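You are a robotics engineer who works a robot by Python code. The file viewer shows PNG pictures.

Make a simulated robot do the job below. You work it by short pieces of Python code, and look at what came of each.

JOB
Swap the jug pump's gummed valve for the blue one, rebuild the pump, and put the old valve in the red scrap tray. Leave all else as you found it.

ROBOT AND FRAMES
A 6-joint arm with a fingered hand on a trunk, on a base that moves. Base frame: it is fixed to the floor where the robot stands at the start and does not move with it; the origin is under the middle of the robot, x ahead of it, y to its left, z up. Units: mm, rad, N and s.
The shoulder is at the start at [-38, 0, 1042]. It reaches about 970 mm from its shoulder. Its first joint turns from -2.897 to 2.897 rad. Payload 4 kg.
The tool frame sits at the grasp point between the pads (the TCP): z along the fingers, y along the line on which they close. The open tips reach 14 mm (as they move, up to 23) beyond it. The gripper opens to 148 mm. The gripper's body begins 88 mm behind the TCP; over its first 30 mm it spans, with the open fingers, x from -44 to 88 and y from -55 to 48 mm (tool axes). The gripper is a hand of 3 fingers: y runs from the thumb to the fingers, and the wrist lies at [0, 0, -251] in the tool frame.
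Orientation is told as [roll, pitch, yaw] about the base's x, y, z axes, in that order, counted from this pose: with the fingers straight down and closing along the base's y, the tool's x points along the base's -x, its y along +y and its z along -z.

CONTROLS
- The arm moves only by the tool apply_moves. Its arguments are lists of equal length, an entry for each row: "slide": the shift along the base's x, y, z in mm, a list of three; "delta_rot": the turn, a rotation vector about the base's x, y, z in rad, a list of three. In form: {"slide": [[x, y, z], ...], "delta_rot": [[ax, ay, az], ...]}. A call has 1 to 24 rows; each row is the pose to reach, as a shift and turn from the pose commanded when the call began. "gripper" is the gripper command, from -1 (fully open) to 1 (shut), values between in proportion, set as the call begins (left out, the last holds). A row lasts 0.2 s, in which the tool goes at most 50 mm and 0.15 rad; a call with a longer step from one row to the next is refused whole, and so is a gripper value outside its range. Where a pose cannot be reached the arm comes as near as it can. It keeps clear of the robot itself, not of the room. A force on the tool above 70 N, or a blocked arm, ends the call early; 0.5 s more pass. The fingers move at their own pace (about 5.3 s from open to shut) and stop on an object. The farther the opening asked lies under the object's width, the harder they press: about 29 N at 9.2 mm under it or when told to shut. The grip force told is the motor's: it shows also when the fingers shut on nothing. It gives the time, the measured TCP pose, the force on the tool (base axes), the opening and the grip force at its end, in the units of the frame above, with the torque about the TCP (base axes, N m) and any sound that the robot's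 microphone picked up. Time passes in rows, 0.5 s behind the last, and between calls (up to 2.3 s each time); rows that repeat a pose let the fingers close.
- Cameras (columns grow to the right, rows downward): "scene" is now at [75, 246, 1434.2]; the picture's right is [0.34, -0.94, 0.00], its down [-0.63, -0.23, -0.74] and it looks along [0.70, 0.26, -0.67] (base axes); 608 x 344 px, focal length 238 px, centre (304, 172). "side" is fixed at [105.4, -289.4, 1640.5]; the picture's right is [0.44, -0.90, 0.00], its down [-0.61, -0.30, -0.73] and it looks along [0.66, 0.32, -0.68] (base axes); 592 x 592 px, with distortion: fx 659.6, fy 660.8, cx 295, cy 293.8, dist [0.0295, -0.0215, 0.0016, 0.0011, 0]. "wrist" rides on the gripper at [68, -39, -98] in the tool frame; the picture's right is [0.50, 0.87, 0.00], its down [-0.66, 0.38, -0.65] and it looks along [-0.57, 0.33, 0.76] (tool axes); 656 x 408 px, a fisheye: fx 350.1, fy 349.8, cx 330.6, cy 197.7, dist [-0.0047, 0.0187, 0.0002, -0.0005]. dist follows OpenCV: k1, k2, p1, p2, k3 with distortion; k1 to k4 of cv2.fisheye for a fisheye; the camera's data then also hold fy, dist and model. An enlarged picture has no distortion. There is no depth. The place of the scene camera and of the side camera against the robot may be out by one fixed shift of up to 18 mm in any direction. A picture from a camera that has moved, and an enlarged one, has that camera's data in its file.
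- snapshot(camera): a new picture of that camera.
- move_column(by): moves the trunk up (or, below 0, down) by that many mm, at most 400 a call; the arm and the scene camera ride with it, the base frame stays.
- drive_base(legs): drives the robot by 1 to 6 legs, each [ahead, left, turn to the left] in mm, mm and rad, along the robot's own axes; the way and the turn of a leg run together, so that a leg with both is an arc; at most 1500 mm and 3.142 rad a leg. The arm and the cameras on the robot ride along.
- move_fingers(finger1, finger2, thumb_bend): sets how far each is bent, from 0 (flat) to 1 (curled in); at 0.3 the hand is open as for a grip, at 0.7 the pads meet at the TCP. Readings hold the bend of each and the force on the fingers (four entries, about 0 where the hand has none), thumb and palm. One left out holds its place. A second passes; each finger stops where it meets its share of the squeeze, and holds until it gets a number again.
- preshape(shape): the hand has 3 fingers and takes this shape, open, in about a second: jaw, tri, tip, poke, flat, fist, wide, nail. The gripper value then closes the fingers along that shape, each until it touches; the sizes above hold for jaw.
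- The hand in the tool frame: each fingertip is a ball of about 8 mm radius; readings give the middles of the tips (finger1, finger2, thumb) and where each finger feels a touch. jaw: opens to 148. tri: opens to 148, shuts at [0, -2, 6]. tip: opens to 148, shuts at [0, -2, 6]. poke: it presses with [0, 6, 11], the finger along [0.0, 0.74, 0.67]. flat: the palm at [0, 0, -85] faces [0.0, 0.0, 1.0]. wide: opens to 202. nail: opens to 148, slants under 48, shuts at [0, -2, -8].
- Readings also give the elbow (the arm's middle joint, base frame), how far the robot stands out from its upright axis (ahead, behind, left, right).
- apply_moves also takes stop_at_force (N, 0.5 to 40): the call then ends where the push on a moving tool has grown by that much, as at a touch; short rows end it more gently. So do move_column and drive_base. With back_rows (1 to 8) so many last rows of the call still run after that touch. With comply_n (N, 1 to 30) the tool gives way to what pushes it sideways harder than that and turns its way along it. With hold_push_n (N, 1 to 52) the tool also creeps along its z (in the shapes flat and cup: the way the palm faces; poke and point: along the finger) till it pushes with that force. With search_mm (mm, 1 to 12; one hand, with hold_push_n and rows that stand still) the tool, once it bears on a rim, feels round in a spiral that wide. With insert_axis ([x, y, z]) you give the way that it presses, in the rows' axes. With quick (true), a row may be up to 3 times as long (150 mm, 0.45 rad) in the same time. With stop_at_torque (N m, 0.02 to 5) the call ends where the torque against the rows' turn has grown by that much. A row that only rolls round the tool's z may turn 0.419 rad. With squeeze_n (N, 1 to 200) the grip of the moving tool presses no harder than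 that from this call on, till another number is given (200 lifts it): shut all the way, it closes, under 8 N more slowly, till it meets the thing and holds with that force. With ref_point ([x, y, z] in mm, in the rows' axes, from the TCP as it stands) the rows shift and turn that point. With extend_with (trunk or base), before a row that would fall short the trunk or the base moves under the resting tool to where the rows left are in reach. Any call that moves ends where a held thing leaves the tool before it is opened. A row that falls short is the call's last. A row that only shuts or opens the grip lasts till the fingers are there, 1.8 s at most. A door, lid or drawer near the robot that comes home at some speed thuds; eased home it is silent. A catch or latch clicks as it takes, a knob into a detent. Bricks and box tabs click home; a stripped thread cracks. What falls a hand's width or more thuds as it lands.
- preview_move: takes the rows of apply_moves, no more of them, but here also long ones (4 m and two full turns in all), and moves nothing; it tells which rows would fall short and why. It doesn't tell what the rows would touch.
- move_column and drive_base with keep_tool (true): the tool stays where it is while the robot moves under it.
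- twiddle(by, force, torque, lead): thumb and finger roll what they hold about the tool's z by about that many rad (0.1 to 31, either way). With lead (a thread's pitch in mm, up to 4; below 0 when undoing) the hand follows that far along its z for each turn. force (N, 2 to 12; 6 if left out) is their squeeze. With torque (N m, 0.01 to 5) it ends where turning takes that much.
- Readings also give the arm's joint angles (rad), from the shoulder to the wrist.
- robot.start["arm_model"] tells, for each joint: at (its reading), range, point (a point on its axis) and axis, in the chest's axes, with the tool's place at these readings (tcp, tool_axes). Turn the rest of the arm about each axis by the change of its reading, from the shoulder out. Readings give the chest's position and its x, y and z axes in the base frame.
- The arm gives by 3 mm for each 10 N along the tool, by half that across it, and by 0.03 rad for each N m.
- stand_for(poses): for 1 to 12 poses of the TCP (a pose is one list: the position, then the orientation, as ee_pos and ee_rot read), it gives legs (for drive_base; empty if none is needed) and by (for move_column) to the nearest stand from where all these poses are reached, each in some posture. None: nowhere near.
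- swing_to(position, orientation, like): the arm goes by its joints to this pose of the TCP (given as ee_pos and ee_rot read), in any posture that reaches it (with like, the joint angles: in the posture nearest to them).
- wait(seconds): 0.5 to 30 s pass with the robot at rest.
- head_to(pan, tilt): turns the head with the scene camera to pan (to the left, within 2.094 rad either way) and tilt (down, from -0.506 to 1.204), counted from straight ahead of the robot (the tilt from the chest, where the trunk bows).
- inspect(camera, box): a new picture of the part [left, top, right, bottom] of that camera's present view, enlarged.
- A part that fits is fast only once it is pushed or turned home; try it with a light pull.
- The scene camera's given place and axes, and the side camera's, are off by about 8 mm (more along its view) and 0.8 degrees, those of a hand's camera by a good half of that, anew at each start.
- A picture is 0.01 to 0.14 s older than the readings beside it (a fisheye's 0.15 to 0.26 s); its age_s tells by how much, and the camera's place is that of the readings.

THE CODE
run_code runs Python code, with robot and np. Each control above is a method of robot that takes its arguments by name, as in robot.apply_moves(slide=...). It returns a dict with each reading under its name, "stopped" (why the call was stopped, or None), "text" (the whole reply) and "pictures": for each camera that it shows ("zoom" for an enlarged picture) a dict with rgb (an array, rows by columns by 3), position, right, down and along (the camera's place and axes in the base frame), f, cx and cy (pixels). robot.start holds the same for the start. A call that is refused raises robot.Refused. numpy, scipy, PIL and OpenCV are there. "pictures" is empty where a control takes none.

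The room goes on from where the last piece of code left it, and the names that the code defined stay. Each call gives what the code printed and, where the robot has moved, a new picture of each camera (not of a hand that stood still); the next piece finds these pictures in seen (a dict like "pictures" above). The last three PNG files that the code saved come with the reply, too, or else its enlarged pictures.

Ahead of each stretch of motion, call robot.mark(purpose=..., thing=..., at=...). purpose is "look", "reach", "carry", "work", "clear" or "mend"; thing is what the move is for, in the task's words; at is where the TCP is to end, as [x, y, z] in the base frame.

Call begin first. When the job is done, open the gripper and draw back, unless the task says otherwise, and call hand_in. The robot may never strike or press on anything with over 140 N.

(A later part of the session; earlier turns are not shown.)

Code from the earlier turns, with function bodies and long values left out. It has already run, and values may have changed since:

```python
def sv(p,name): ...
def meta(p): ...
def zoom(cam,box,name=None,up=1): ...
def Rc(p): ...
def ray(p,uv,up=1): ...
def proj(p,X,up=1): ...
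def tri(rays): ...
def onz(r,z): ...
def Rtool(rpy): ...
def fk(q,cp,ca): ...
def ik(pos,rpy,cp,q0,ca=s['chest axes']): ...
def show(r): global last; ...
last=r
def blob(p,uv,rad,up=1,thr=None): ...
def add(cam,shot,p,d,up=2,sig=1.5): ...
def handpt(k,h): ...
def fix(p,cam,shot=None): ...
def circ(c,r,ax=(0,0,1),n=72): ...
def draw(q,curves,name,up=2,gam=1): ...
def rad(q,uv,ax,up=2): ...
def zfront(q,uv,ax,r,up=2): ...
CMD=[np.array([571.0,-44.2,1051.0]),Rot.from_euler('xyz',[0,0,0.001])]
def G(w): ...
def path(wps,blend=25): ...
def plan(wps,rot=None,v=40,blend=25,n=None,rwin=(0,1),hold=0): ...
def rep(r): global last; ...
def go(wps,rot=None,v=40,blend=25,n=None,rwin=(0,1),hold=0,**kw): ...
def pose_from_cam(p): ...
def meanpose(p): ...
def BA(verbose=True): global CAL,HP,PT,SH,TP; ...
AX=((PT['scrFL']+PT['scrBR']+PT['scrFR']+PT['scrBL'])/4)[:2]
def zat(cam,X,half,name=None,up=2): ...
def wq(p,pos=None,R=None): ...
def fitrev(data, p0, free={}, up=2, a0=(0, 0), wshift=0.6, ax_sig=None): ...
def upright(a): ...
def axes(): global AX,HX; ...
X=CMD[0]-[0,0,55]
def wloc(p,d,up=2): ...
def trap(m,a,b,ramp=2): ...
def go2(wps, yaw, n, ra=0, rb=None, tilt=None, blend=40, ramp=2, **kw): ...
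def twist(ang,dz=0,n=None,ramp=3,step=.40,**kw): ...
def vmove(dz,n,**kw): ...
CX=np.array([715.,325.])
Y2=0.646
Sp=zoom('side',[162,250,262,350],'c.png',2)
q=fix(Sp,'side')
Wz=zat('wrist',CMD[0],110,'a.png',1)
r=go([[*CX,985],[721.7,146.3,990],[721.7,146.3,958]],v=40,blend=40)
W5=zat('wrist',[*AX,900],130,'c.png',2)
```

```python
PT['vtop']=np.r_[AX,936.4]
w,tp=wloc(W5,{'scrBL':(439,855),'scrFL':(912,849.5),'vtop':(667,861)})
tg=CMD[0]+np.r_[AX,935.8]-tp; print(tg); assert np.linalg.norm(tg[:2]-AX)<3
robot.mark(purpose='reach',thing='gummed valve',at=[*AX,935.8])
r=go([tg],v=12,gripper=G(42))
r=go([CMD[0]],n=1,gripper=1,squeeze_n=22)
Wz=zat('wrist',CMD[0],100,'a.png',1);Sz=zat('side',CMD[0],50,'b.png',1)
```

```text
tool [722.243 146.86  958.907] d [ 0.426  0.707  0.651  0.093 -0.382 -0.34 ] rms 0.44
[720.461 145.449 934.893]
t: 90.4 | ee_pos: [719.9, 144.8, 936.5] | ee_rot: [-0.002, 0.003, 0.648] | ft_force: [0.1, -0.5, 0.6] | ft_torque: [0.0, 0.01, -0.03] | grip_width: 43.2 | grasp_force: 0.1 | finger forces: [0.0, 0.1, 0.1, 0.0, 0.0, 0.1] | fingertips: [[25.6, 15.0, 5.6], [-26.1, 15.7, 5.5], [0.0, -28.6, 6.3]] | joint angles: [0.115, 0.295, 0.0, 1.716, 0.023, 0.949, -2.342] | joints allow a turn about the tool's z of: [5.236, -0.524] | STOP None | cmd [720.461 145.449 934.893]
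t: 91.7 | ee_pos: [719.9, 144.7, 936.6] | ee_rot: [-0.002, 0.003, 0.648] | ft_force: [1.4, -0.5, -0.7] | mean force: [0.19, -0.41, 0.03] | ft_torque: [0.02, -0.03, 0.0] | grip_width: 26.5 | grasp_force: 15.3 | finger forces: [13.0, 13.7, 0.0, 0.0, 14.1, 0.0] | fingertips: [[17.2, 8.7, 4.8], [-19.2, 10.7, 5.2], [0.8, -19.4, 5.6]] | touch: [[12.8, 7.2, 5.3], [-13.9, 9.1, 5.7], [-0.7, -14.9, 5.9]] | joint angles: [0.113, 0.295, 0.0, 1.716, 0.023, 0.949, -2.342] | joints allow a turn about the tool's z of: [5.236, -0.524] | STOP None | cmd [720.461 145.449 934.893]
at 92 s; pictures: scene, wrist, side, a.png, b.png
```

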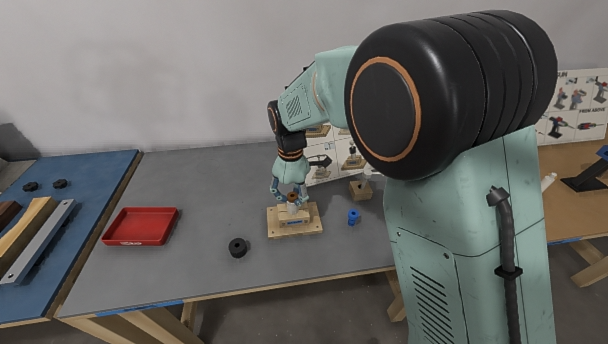

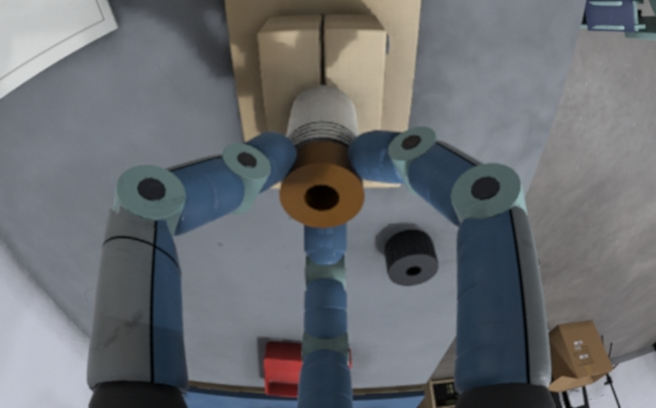

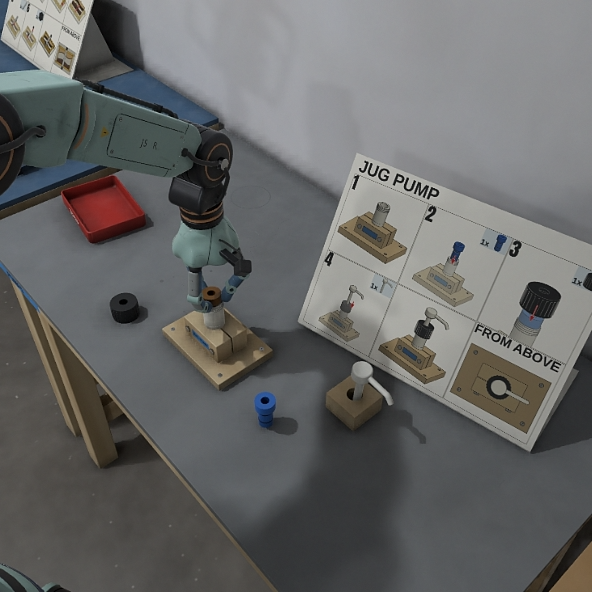

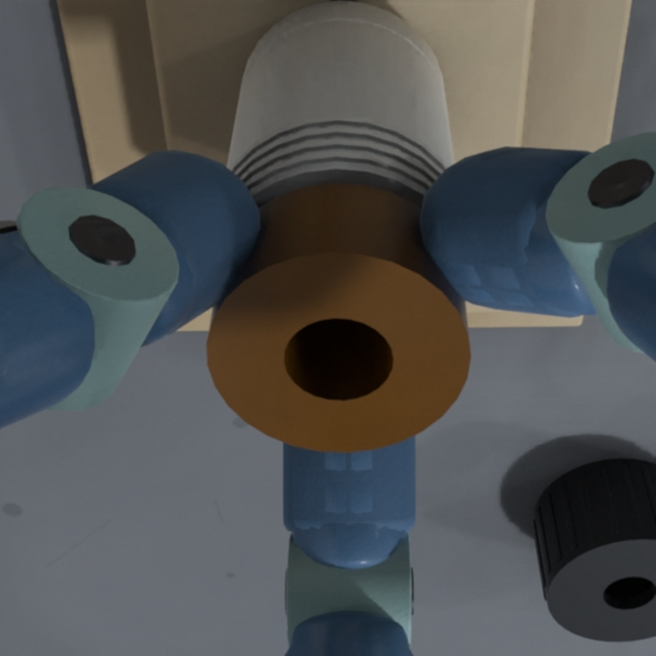

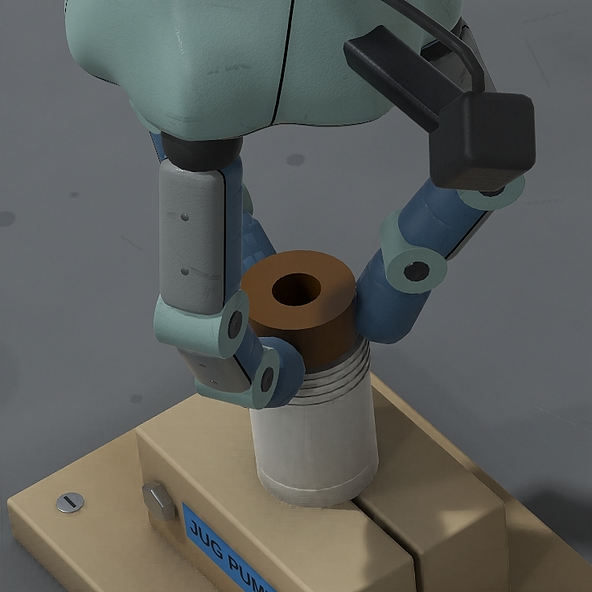

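```python
def vrows(zs,dxy=(0,0),**kw):
    p0=CMD[0].copy()
    r=robot.apply_moves(slide=[[dxy[0],dxy[1],z] for z in zs],delta_rot=[[0,0,0]]*len(zs),**kw)
    CMD[0]=p0+[dxy[0],dxy[1],zs[-1]]
    if r['stopped'] or 'hold_push_n' in kw: CMD[0][2]=r['ee_pos'][2]
    return rep(r)
robot.mark(purpose='work',thing='gummed valve',at=[*AX,986])
r=vrows([1,2.5,4.5,7,11,16,21,26,31,36,41,46,51],dxy=(.6,.4),stop_at_force=25)
Wz=zat('wrist',CMD[0]-[0,0,30],100,'a.png',1);Sz=zat('side',CMD[0]-[0,0,40],50,'b.png',2)
```

```text
t: 94.7 | ee_pos: [719.7, 145.9, 986.1] | ee_rot: [-0.002, 0.003, 0.648] | ft_force: [1.0, 0.3, -0.4] | ft_torque: [0.01, 0.0, 0.03] | grip_width: 26.5 | grasp_force: 15.3 | finger forces: [13.5, 15.2, 0.1, 0.1, 14.5, 0.0] | fingertips: [[16.5, 9.6, 5.0], [-19.1, 10.2, 5.8], [0.8, -19.4, 5.6]] | touch: [[13.3, 6.5, 5.3], [-13.5, 8.2, 5.7], [-1.2, -15.3, 6.6]] | joint angles: [0.115, 0.236, 0.0, 1.649, 0.021, 1.075, -2.34] | joints allow a turn about the tool's z of: [5.236, -0.524] | STOP None | cmd [721.061 145.849 985.893]
at 95 s; pictures: scene, wrist, side, a.png, b.png
```

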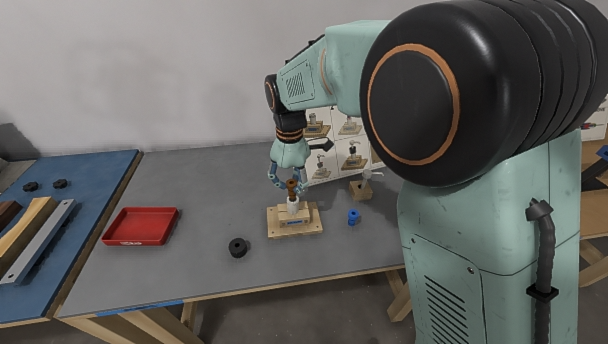

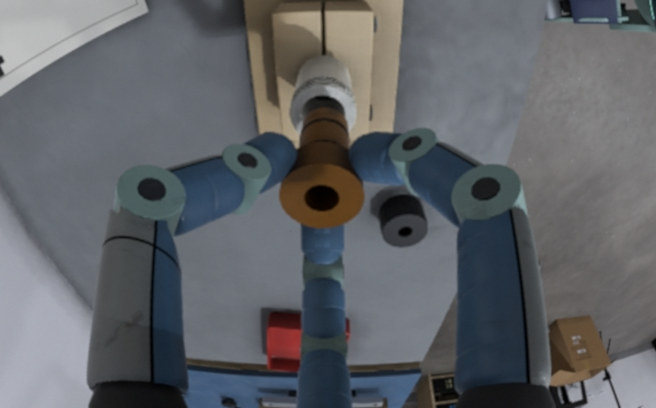

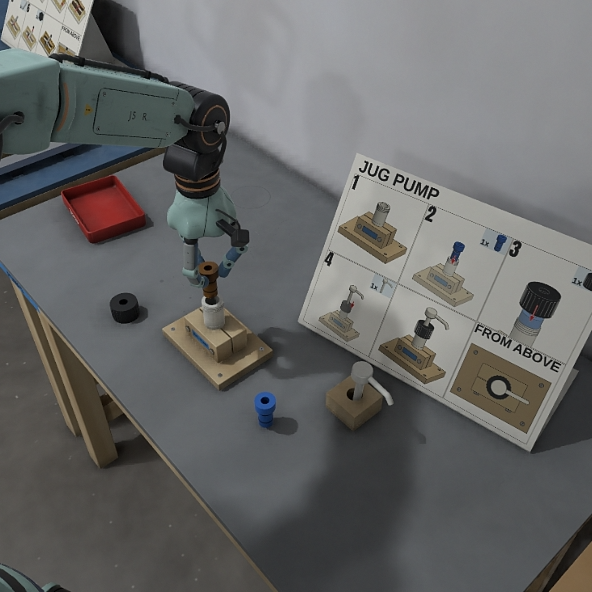

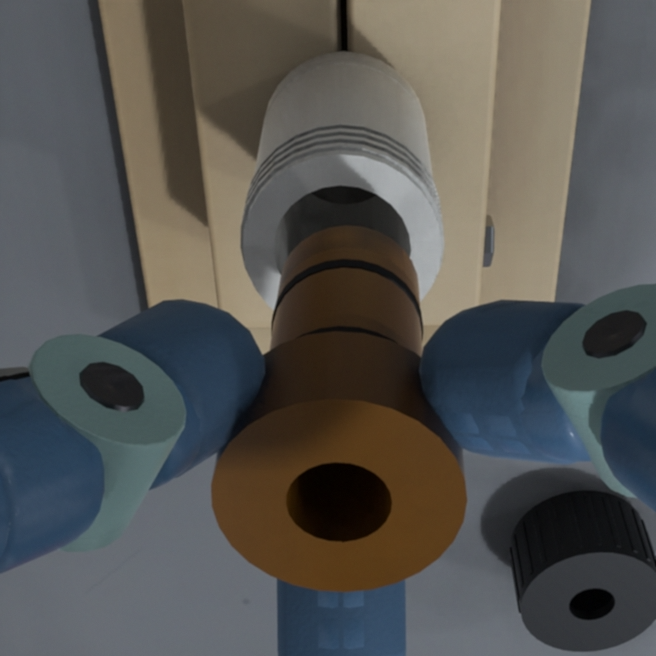

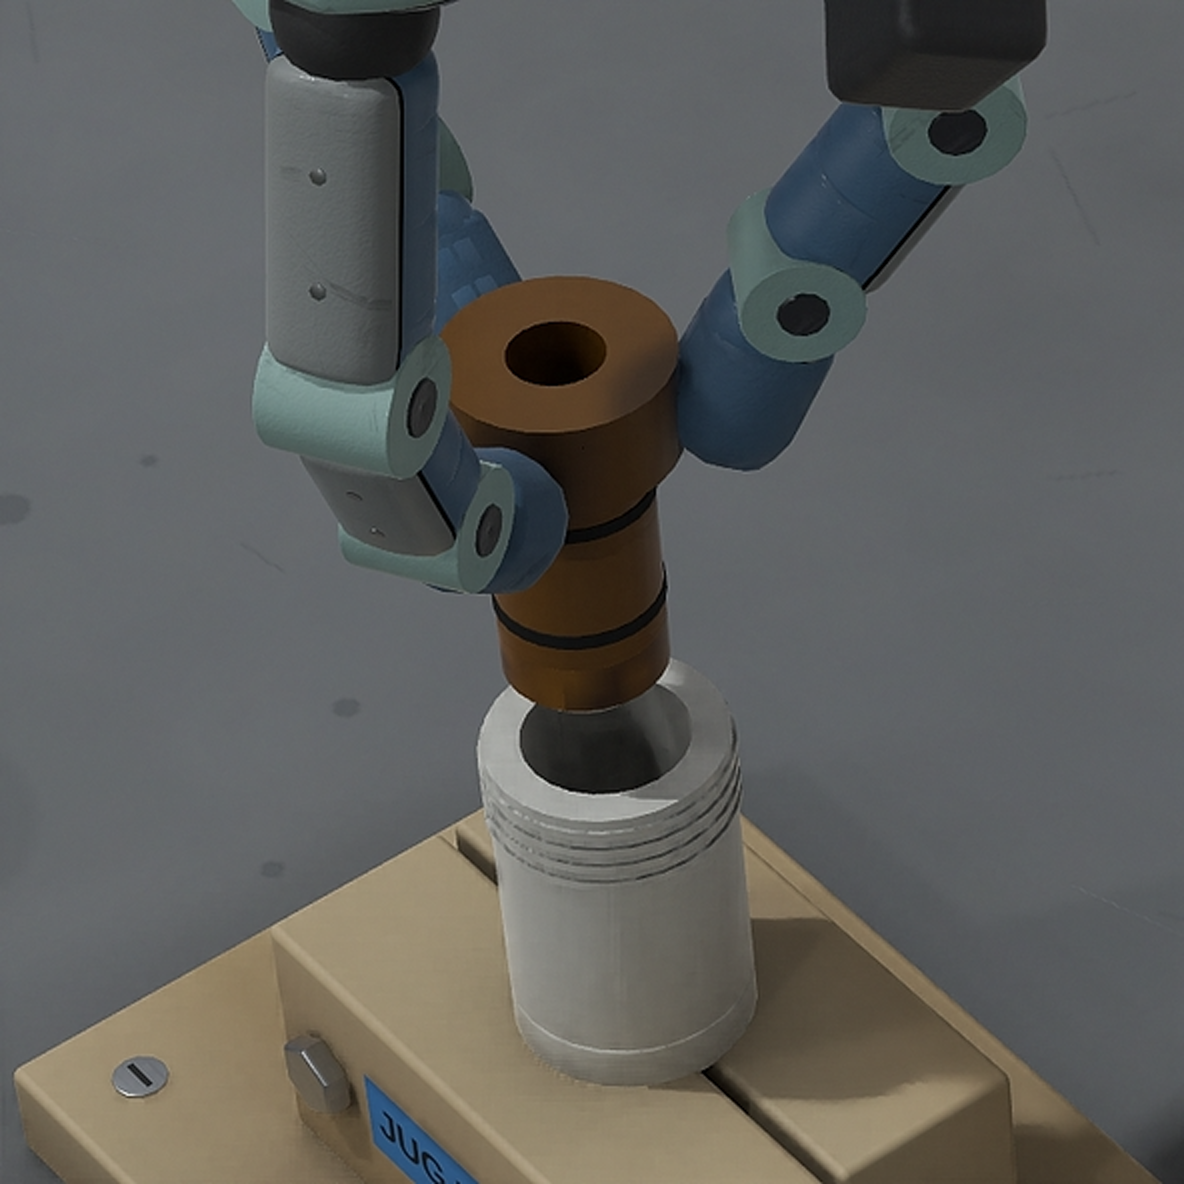

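```python
q=fix(Sz,'side'); print('bore',rad(q,(519,742),AX),rad(q,(691,732),AX))
OX=np.array([828.,325.])
robot.mark(purpose='carry',thing='gummed valve',at=[*OX,868])
r=go([[735,170,996],[*OX,950],[*OX,879]],v=36,blend=50)
r=vmove(-16,5,stop_at_force=2)
Wz=zat('wrist',CMD[0]-[0,0,25],90,'a.png',1);Sz=zat('side',CMD[0]-[0,0,20],50,'b.png',1);Cz=zat('scene',CMD[0]-[0,0,20],30,'c.png',1)
```

```text
bore 11.487873023169175 -11.164174113024089
t: 97.6 | ee_pos: [826.0, 325.9, 877.3] | ee_rot: [-0.002, 0.003, 0.648] | ft_force: [0.6, -0.6, 0.1] | ft_torque: [0.0, 0.03, 0.02] | grip_width: 26.4 | grasp_force: 18.7 | finger forces: [15.9, 17.1, 0.1, 0.0, 16.9, 0.0] | fingertips: [[16.5, 9.6, 5.0], [-17.6, 11.0, 5.7], [-0.5, -20.7, 4.8]] | touch: [[12.7, 6.6, 4.9], [-14.2, 9.0, 5.1], [-1.2, -15.2, 5.6]] | joint angles: [-0.213, 0.663, 0.0, 1.234, -0.045, 1.066, -1.986] | joints allow a turn about the tool's z of: [4.887, -0.873] | STOP None | cmd [828. 325. 879.]
t: 99.0 | ee_pos: [826.8, 324.9, 871.0] | ee_rot: [-0.002, 0.003, 0.648] | ft_force: [0.0, -0.3, 0.8] | ft_torque: [0.0, -0.01, 0.0] | grip_width: 26.4 | grasp_force: 20.4 | finger forces: [17.9, 19.3, 0.0, 0.0, 19.1, 0.0] | fingertips: [[16.5, 9.6, 5.0], [-17.6, 11.0, 5.7], [0.0, -18.7, 5.0]] | touch: [[12.5, 7.1, 4.7], [-14.3, 8.3, 5.4], [-0.7, -14.8, 5.1]] | joint angles: [-0.209, 0.674, 0.0, 1.239, -0.045, 1.051, -1.988] | joints allow a turn about the tool's z of: [4.887, -0.873] | stopped in row 5: the force on the tool changed by as much as was asked; the commanded pose now lies on the row's line, as far along as the tool got | STOP stopped in row 5: the force on the tool changed by as much as was asked; the commanded pose now lies on the row's line, as far along as the tool got | cmd [828. 325. 871.]
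at 99 s; pictures: scene, wrist, side, a.png, b.png, c.png
```

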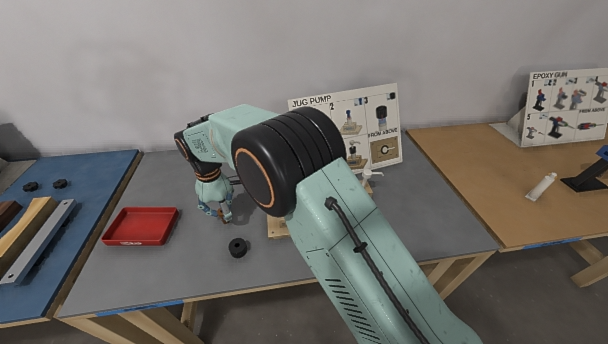

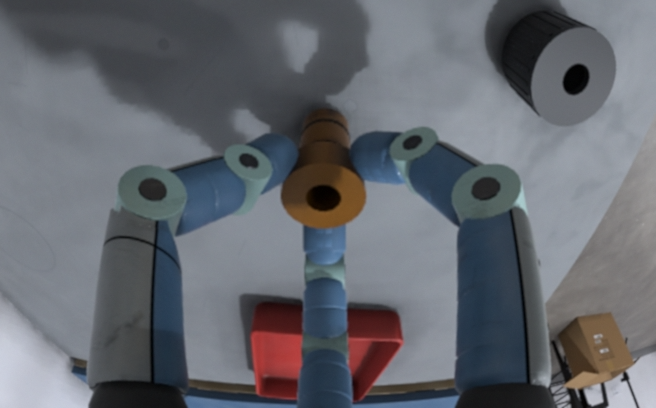

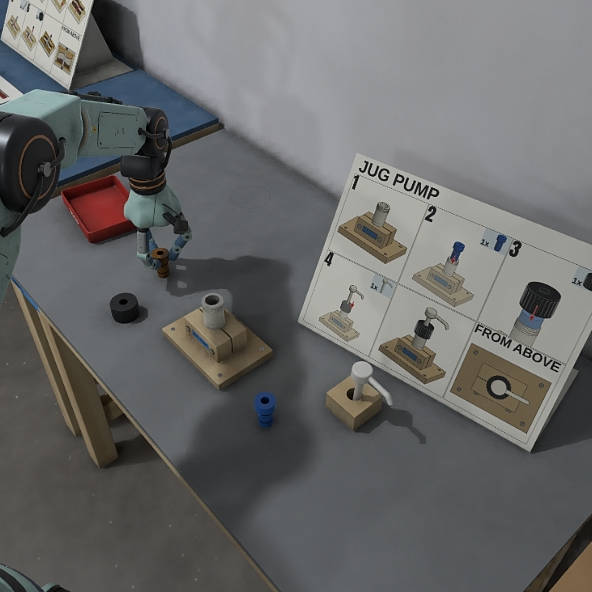

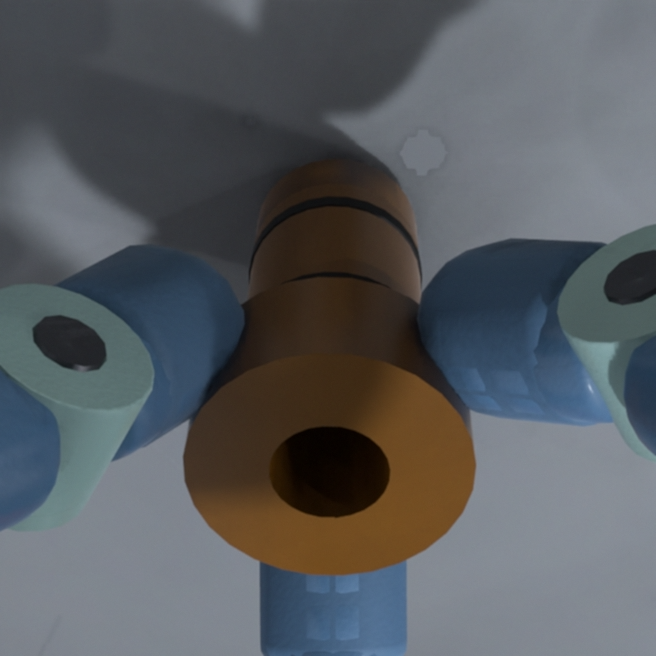

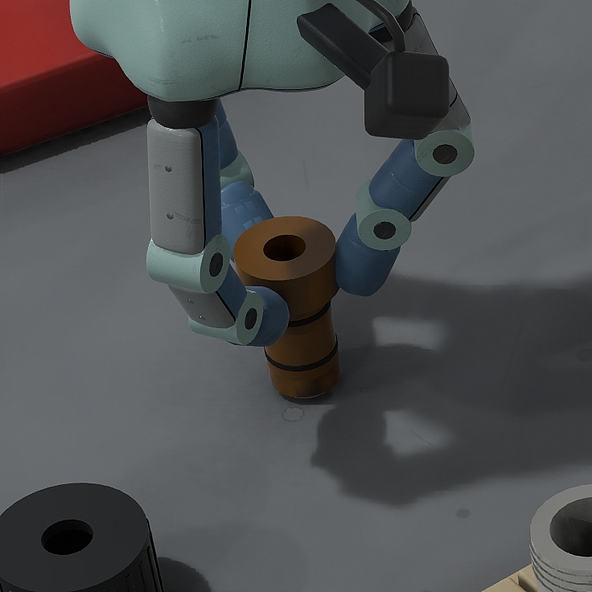

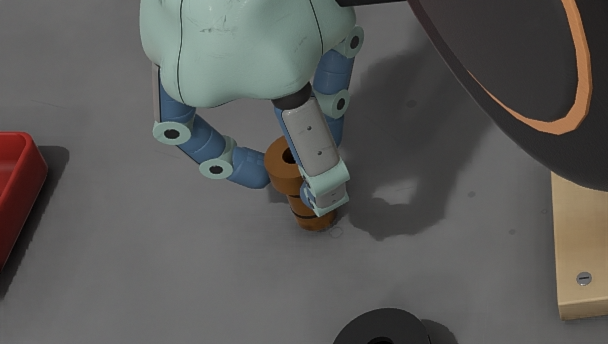

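```python
w,sd_,c=wq(Wz),fix(Sz,'side'),fix(Cz,'scene',4)
top,a,v,ws=fitrev([(w,1,'c',0,15.5,[(184,462),(476,460),(330,355),(335,574)]),(w,1,'c',0,6.4,[(270.5,471),(389.5,471),(330,426),(330,517)]),
(w,1,'c',52,11,[(337,158)]),(w,1,'side',0,11,[(256,225),(415,225)]),
(sd_,0,'pt',0,0,[(284.5,247.5)]),(sd_,0,'c',52,11,[(305,399)]),(sd_,0,'side',0,11,[(270,377),(340,372)]),(c,0,'c',52,11,[(315,231)])],CMD[0],{},up=1,wshift=1)
print('foot',top-a*52)
Sb=zat('side',[620,0,860],50,'b.png',2)
```

```text
ref [827.105 326.2   872.205] axis [0.011 0.    1.   ] wshift [-0.752  0.528 -0.481] {} rms 0.76 sd [0.597 0.514 0.639 0.002 0.002]
foot [826.536 326.179 820.208]
at 99 s; pictures: b.png
```

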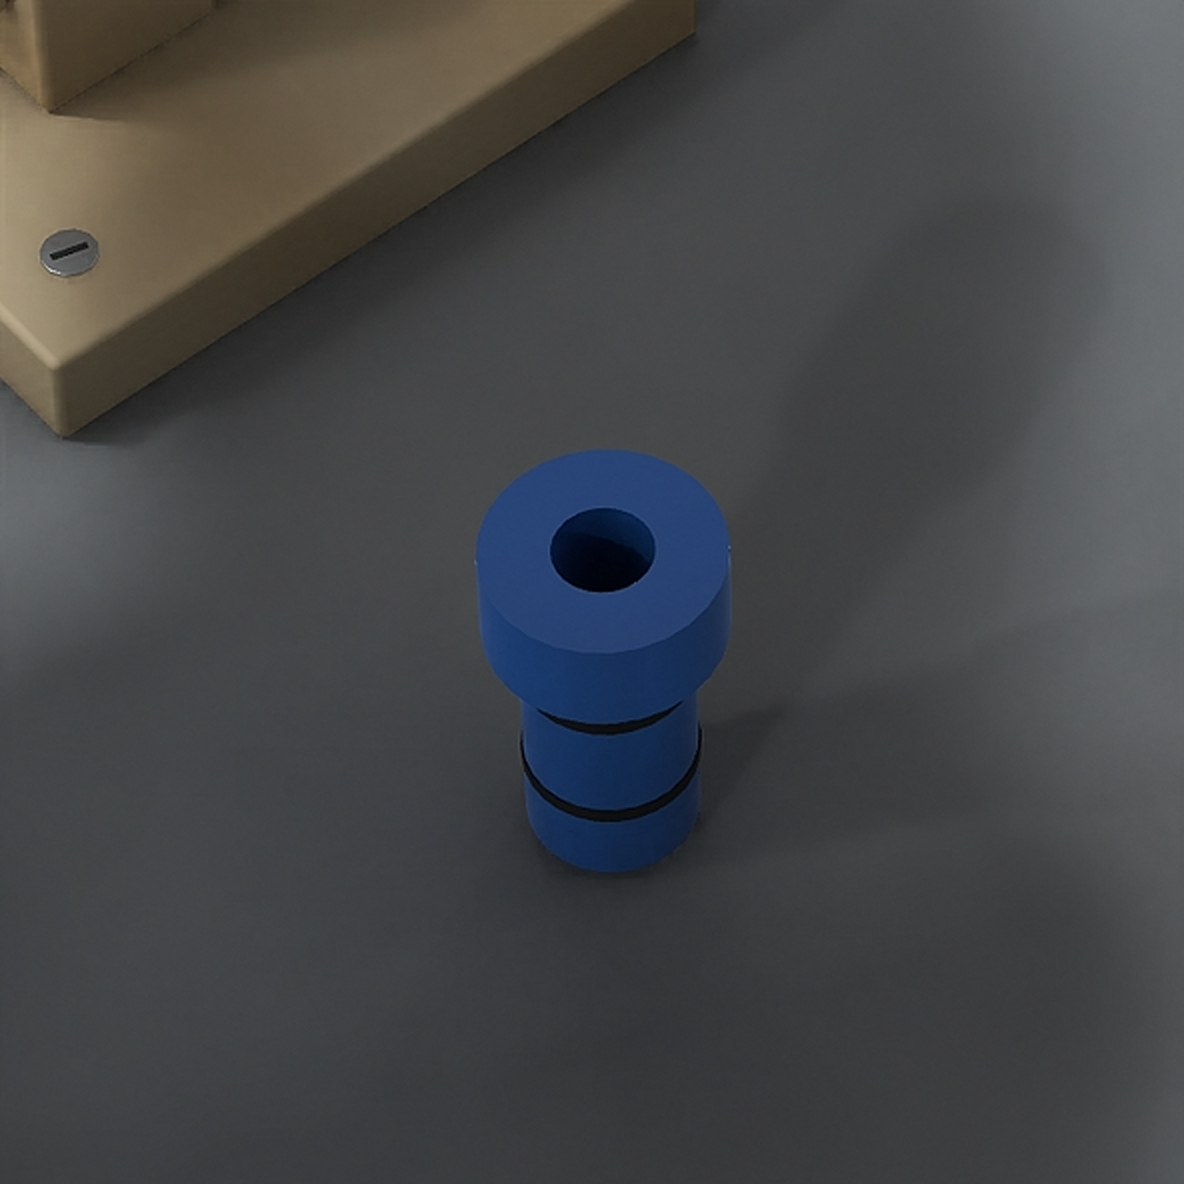

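```python
r=vrows([-1.5])
OLD=CMD[0].copy()
robot.mark(purpose='clear',thing='gummed valve',at=[*OX,920])
r=go([CMD[0]],n=1,gripper=G(50))
assert r['grip_width']>44
bt=onz(ray(fix(Sb,'side'),(602.5,549.5),2),870); print(bt)
robot.mark(purpose='reach',thing='blue valve',at=[*bt[:2],869])
r=go([[*OX,975],[*bt[:2],975],[*bt[:2],893]],v=44,blend=50)
Wz=zat('wrist',bt,90,'a.png',2);Cz=zat('scene',bt,30,'c.png',2)
```

```text
t: 99.6 | ee_pos: [826.7, 324.8, 870.7] | ee_rot: [-0.002, 0.001, 0.648] | ft_force: [-0.1, -0.1, 3.7] | ft_torque: [0.0, -0.01, 0.04] | grip_width: 26.4 | grasp_force: 22.2 | finger forces: [18.3, 20.3, 0.1, 0.1, 20.1, 0.1] | fingertips: [[16.5, 9.6, 5.0], [-17.6, 11.0, 5.7], [0.0, -18.7, 5.0]] | touch: [[12.6, 7.1, 5.0], [-13.6, 8.0, 4.3], [-0.6, -15.0, 4.6]] | joint angles: [-0.209, 0.674, 0.0, 1.239, -0.045, 1.049, -1.988] | joints allow a turn about the tool's z of: [4.887, -0.873] | STOP None | cmd [828.  325.  869.5]
t: 100.8 | ee_pos: [826.7, 323.9, 868.0] | ee_rot: [-0.002, 0.003, 0.648] | ft_force: [0.9, 0.3, -0.1] | mean force: [0.02, -0.29, 1.42] | ft_torque: [-0.01, -0.01, 0.03] | grip_width: 52.4 | grasp_force: 0.0 | finger forces: [0.1, 0.0, 0.0, 0.0, 0.1, 0.0] | fingertips: [[29.4, 15.8, 5.0], [-28.7, 17.2, 6.1], [-0.5, -33.1, 5.1]] | joint angles: [-0.209, 0.675, 0.0, 1.241, -0.045, 1.047, -1.988] | joints allow a turn about the tool's z of: [4.887, -0.873] | STOP None | cmd [828.  325.  869.5]
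[620.196  -0.335 870.   ]
t: 105.1 | ee_pos: [619.6, 0.9, 891.7] | ee_rot: [-0.002, 0.003, 0.648] | ft_force: [0.5, -0.5, 0.1] | ft_torque: [-0.01, -0.04, 0.0] | grip_width: 52.5 | grasp_force: 0.1 | finger forces: [0.0, 0.1, 0.0, 0.0, 0.0, 0.1] | fingertips: [[29.4, 15.8, 5.0], [-28.7, 17.2, 6.1], [-0.5, -33.1, 5.1]] | joint angles: [0.483, 0.257, 0.0, 1.967, 0.12, 0.759, -2.78] | joints allow a turn about the tool's z of: [5.76, -0.175] | STOP None | cmd [620.196  -0.335 893.   ]
at 105 s; pictures: scene, wrist, side, a.png, c.png
```

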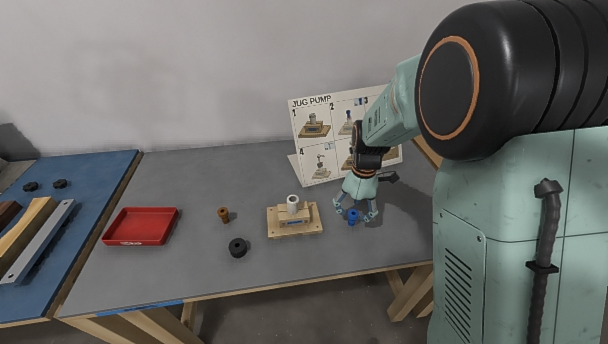

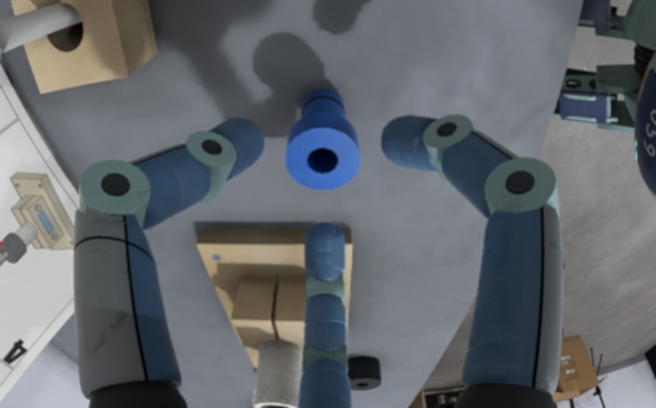

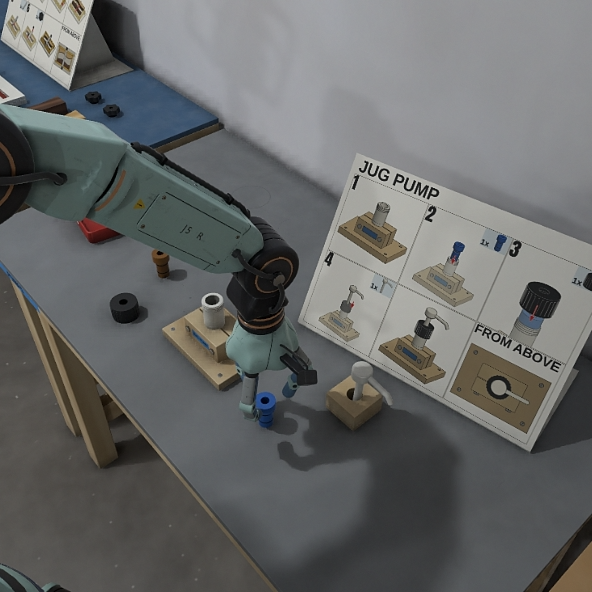

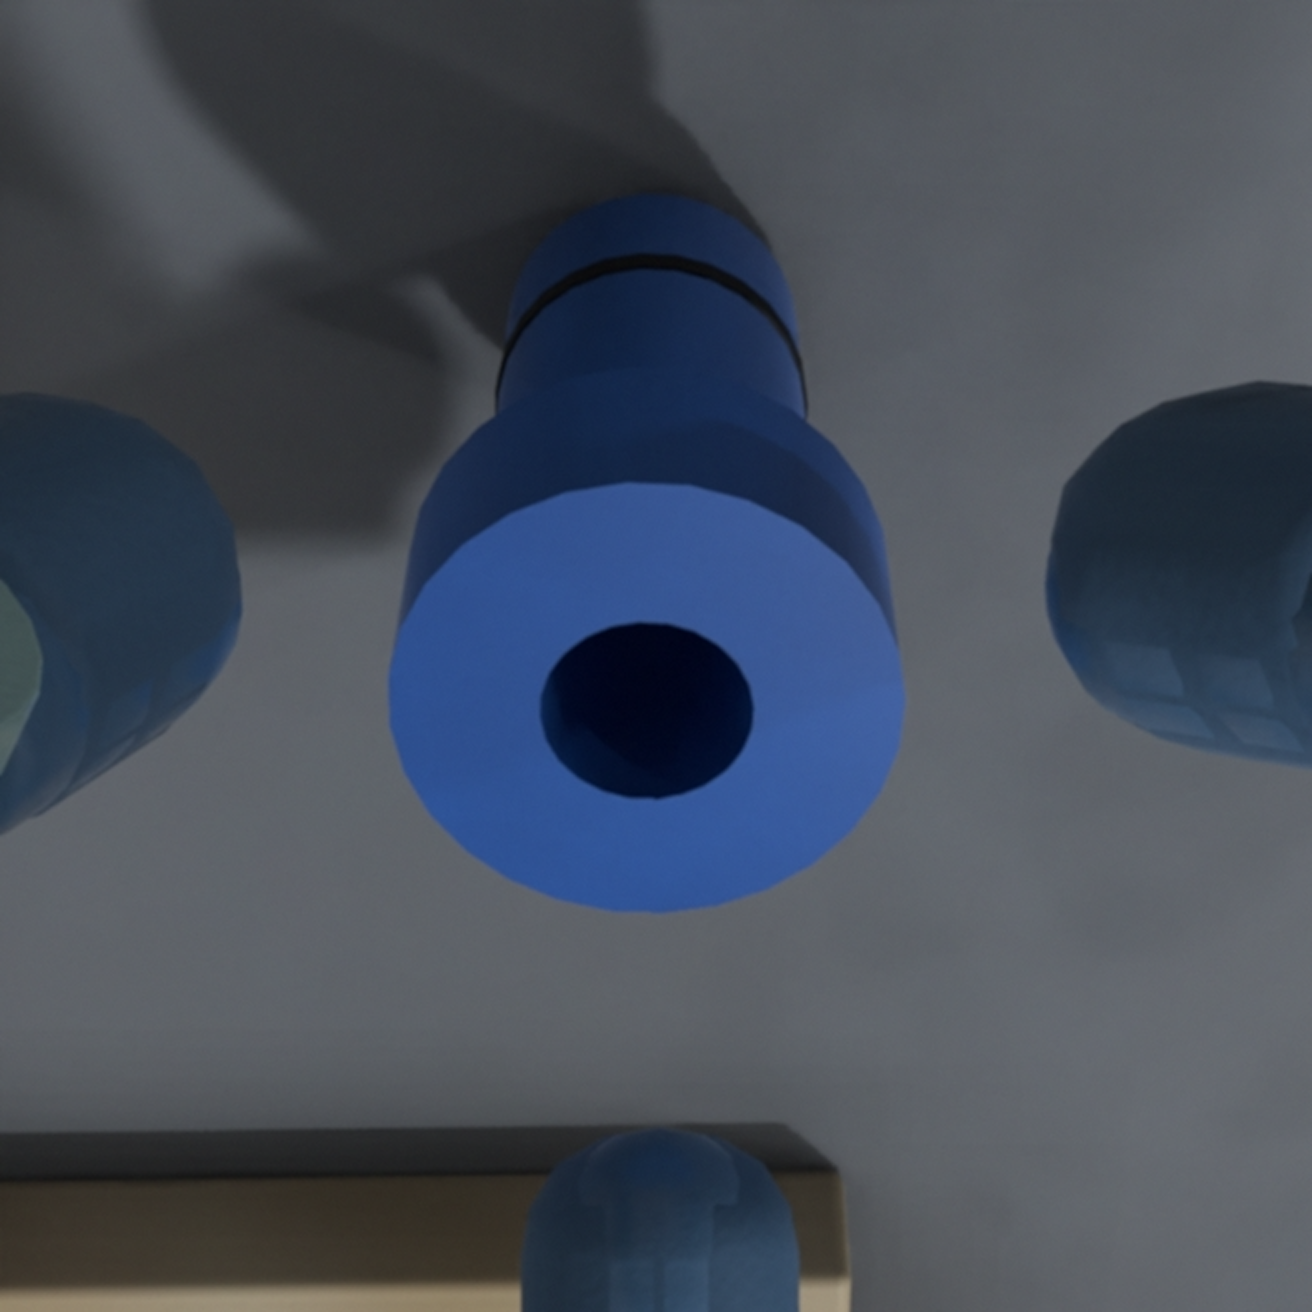

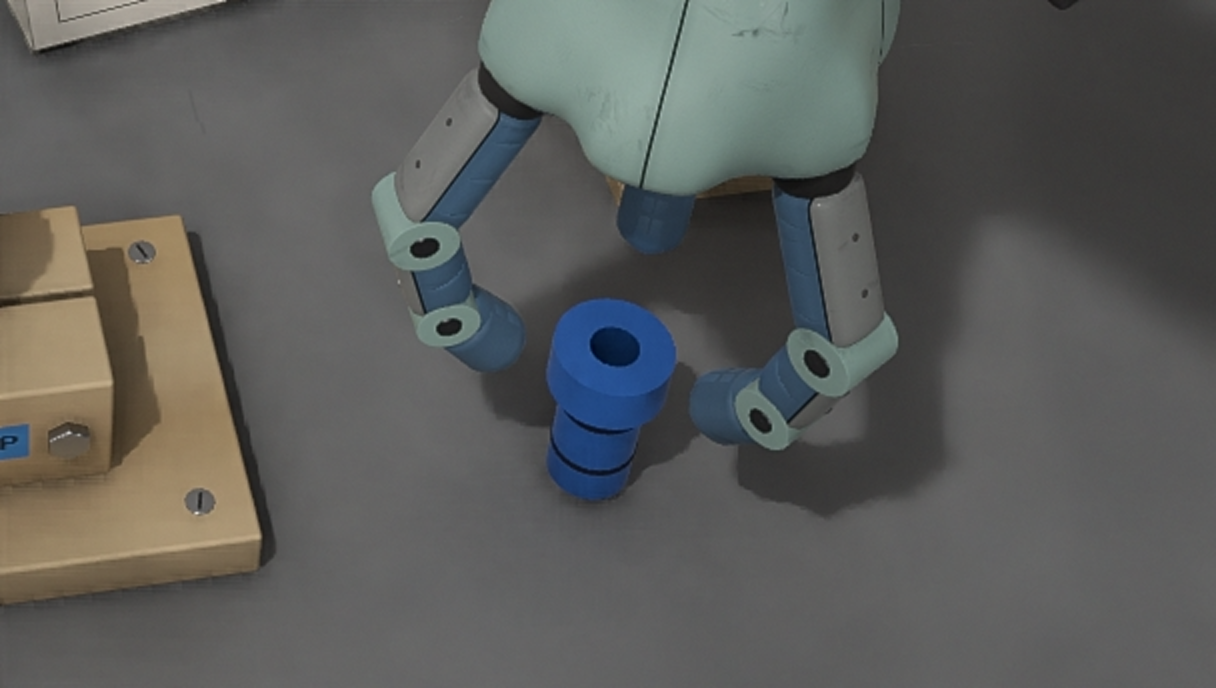

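```python
bt,e=tri([ray(fix(Sb,'side'),(602.5,549.5),2),ray(fix(Cz,'scene',4),(615,346.5),2)]); print(bt,e)
bt,e=tri([ray(fix(Sb,'side'),(602.5,549.5),2),ray(fix(Cz,'scene',4),(615,346.5),2),ray(wq(Wz),(647,712),2)]); print(bt,e)
PT['bt']=bt; w,tp=wloc(Wz,{'bt':(647,712)})
tg=CMD[0]+bt+[0,0,.5]-tp; print(tg); assert np.linalg.norm(tg-[620,0,871])<3.5
robot.mark(purpose='reach',thing='blue valve',at=list(bt))
r=go([tg],v=12,gripper=G(40))
r=go([CMD[0]],n=1,gripper=1,squeeze_n=20)
assert 24<r['grip_width']<30
robot.mark(purpose='carry',thing='blue valve',at=[*AX,936])
r=go([[*CMD[0][:2],1005],[721.5,146,1005],[721.5,146,983]],v=36,blend=45)
X=CMD[0]-[0,0,40]
Wz=zat('wrist',X,90,'a.png');Sz=zat('side',X,50,'b.png');Cz=zat('scene',X,29,'c.png')
```

```text
[619.348  -0.777 871.124] [0.084 0.084]
[619.717  -0.456 871.562] [0.593 0.634 1.175]
tool [619.304  -0.368 891.749] d [-0.884 -0.481 -0.551 -0.034  0.064 -0.001] rms 0.51
[620.61   -0.422 873.312]
t: 105.9 | ee_pos: [619.9, 0.9, 872.4] | ee_rot: [-0.002, 0.003, 0.648] | ft_force: [1.0, -0.2, 0.5] | ft_torque: [-0.02, 0.01, 0.01] | grip_width: 40.9 | grasp_force: 0.0 | finger forces: [0.0, 0.1, 0.0, 0.0, 0.0, 0.0] | fingertips: [[20.4, 10.7, 3.9], [-20.5, 10.5, 3.7], [-0.7, -24.2, 3.7]] | joint angles: [0.48, 0.29, 0.0, 1.981, 0.126, 0.712, -2.786] | joints allow a turn about the tool's z of: [5.76, -0.175] | STOP None | cmd [620.61   -0.422 873.312]
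t: 108.8 | ee_pos: [619.8, 1.0, 872.5] | ee_rot: [-0.002, 0.003, 0.648] | ft_force: [-0.5, 0.7, 0.4] | mean force: [0.05, -0.22, -0.01] | ft_torque: [0.04, 0.03, -0.01] | grip_width: 0.0 | grasp_force: 2.7 | finger forces: [0.0, 0.0, 0.0, 0.0, 0.0, 0.0] | fingertips: [[8.2, 5.6, 6.4], [-7.6, 5.4, 8.4], [-0.2, -4.6, 7.3]] | joint angles: [0.48, 0.29, 0.0, 1.981, 0.126, 0.712, -2.786] | joints allow a turn about the tool's z of: [5.76, -0.175] | STOP None | cmd [620.61   -0.422 873.312]
Traceback (most recent call last):
  File "code45", line 9, in <module>
    assert 24<r['grip_width']<30
           ^^^^^^^^^^^^^^^^^^^^^
AssertionError
at 109 s; pictures: scene, wrist, side
```

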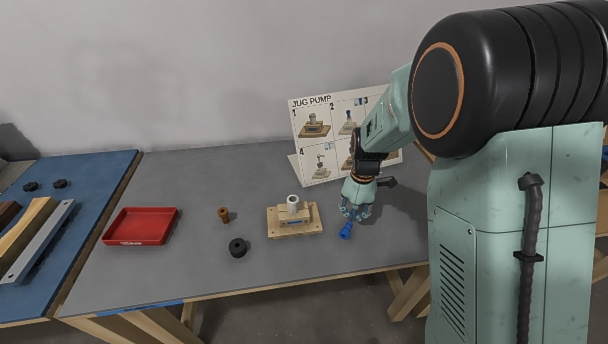

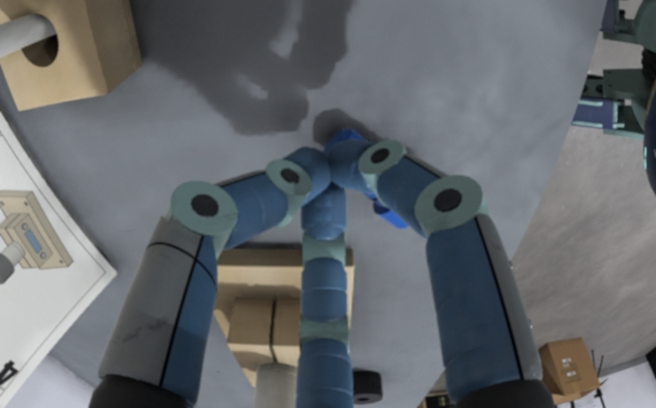

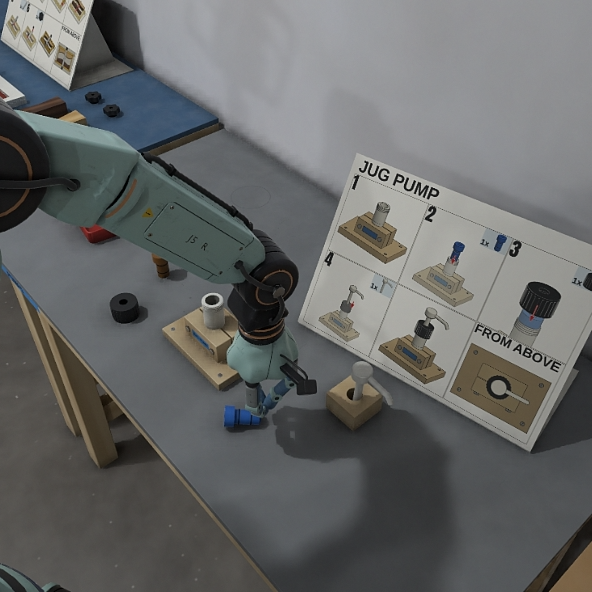

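```python
print(last['text'])
X=[600,25,830]
Sz=zat('side',X,50,'b.png');Cz=zat('scene',X,29,'c.png');Wz=zat('wrist',X,90,'a.png',1)
```

```text
t: 108.8
ee_pos: [619.8, 1.0, 872.5]
ee_rot: [-0.002, 0.003, 0.648]
ft_force: [-0.5, 0.7, 0.4]
mean force: [0.05, -0.22, -0.01]
ft_torque: [0.04, 0.03, -0.01]
grip_width: 0.0
grasp_force: 2.7
shape: jaw
bend: [0.68, 0.68, 0.7]
finger forces: [0.0, 0.0, 0.0, 0.0, 0.0, 0.0]
fingertips: [[8.2, 5.6, 6.4], [-7.6, 5.4, 8.4], [-0.2, -4.6, 7.3]]
joint angles: [0.48, 0.29, 0.0, 1.981, 0.126, 0.712, -2.786]
elbow: [400.6, 138.5, 1359.7]
joints allow a turn about the tool's z of: [5.76, -0.175]
trunk travel left (down, up): [-193.0, 124.0]
robot x, y, heading: [251.9, 203.9, 0.002]
stands out: [428.0, 310.0, 362.0, 302.0]
chest position: [184.4, 200.1, 1045.8]
chest axes: [[0.9834, 0.0015, -0.1815], [-0.0016, 1.0, 0.0], [0.1815, 0.0003, 0.9834]]
head pan, tilt: [-0.55, 0.749]
at 109 s; pictures: b.png, c.png, a.png
```

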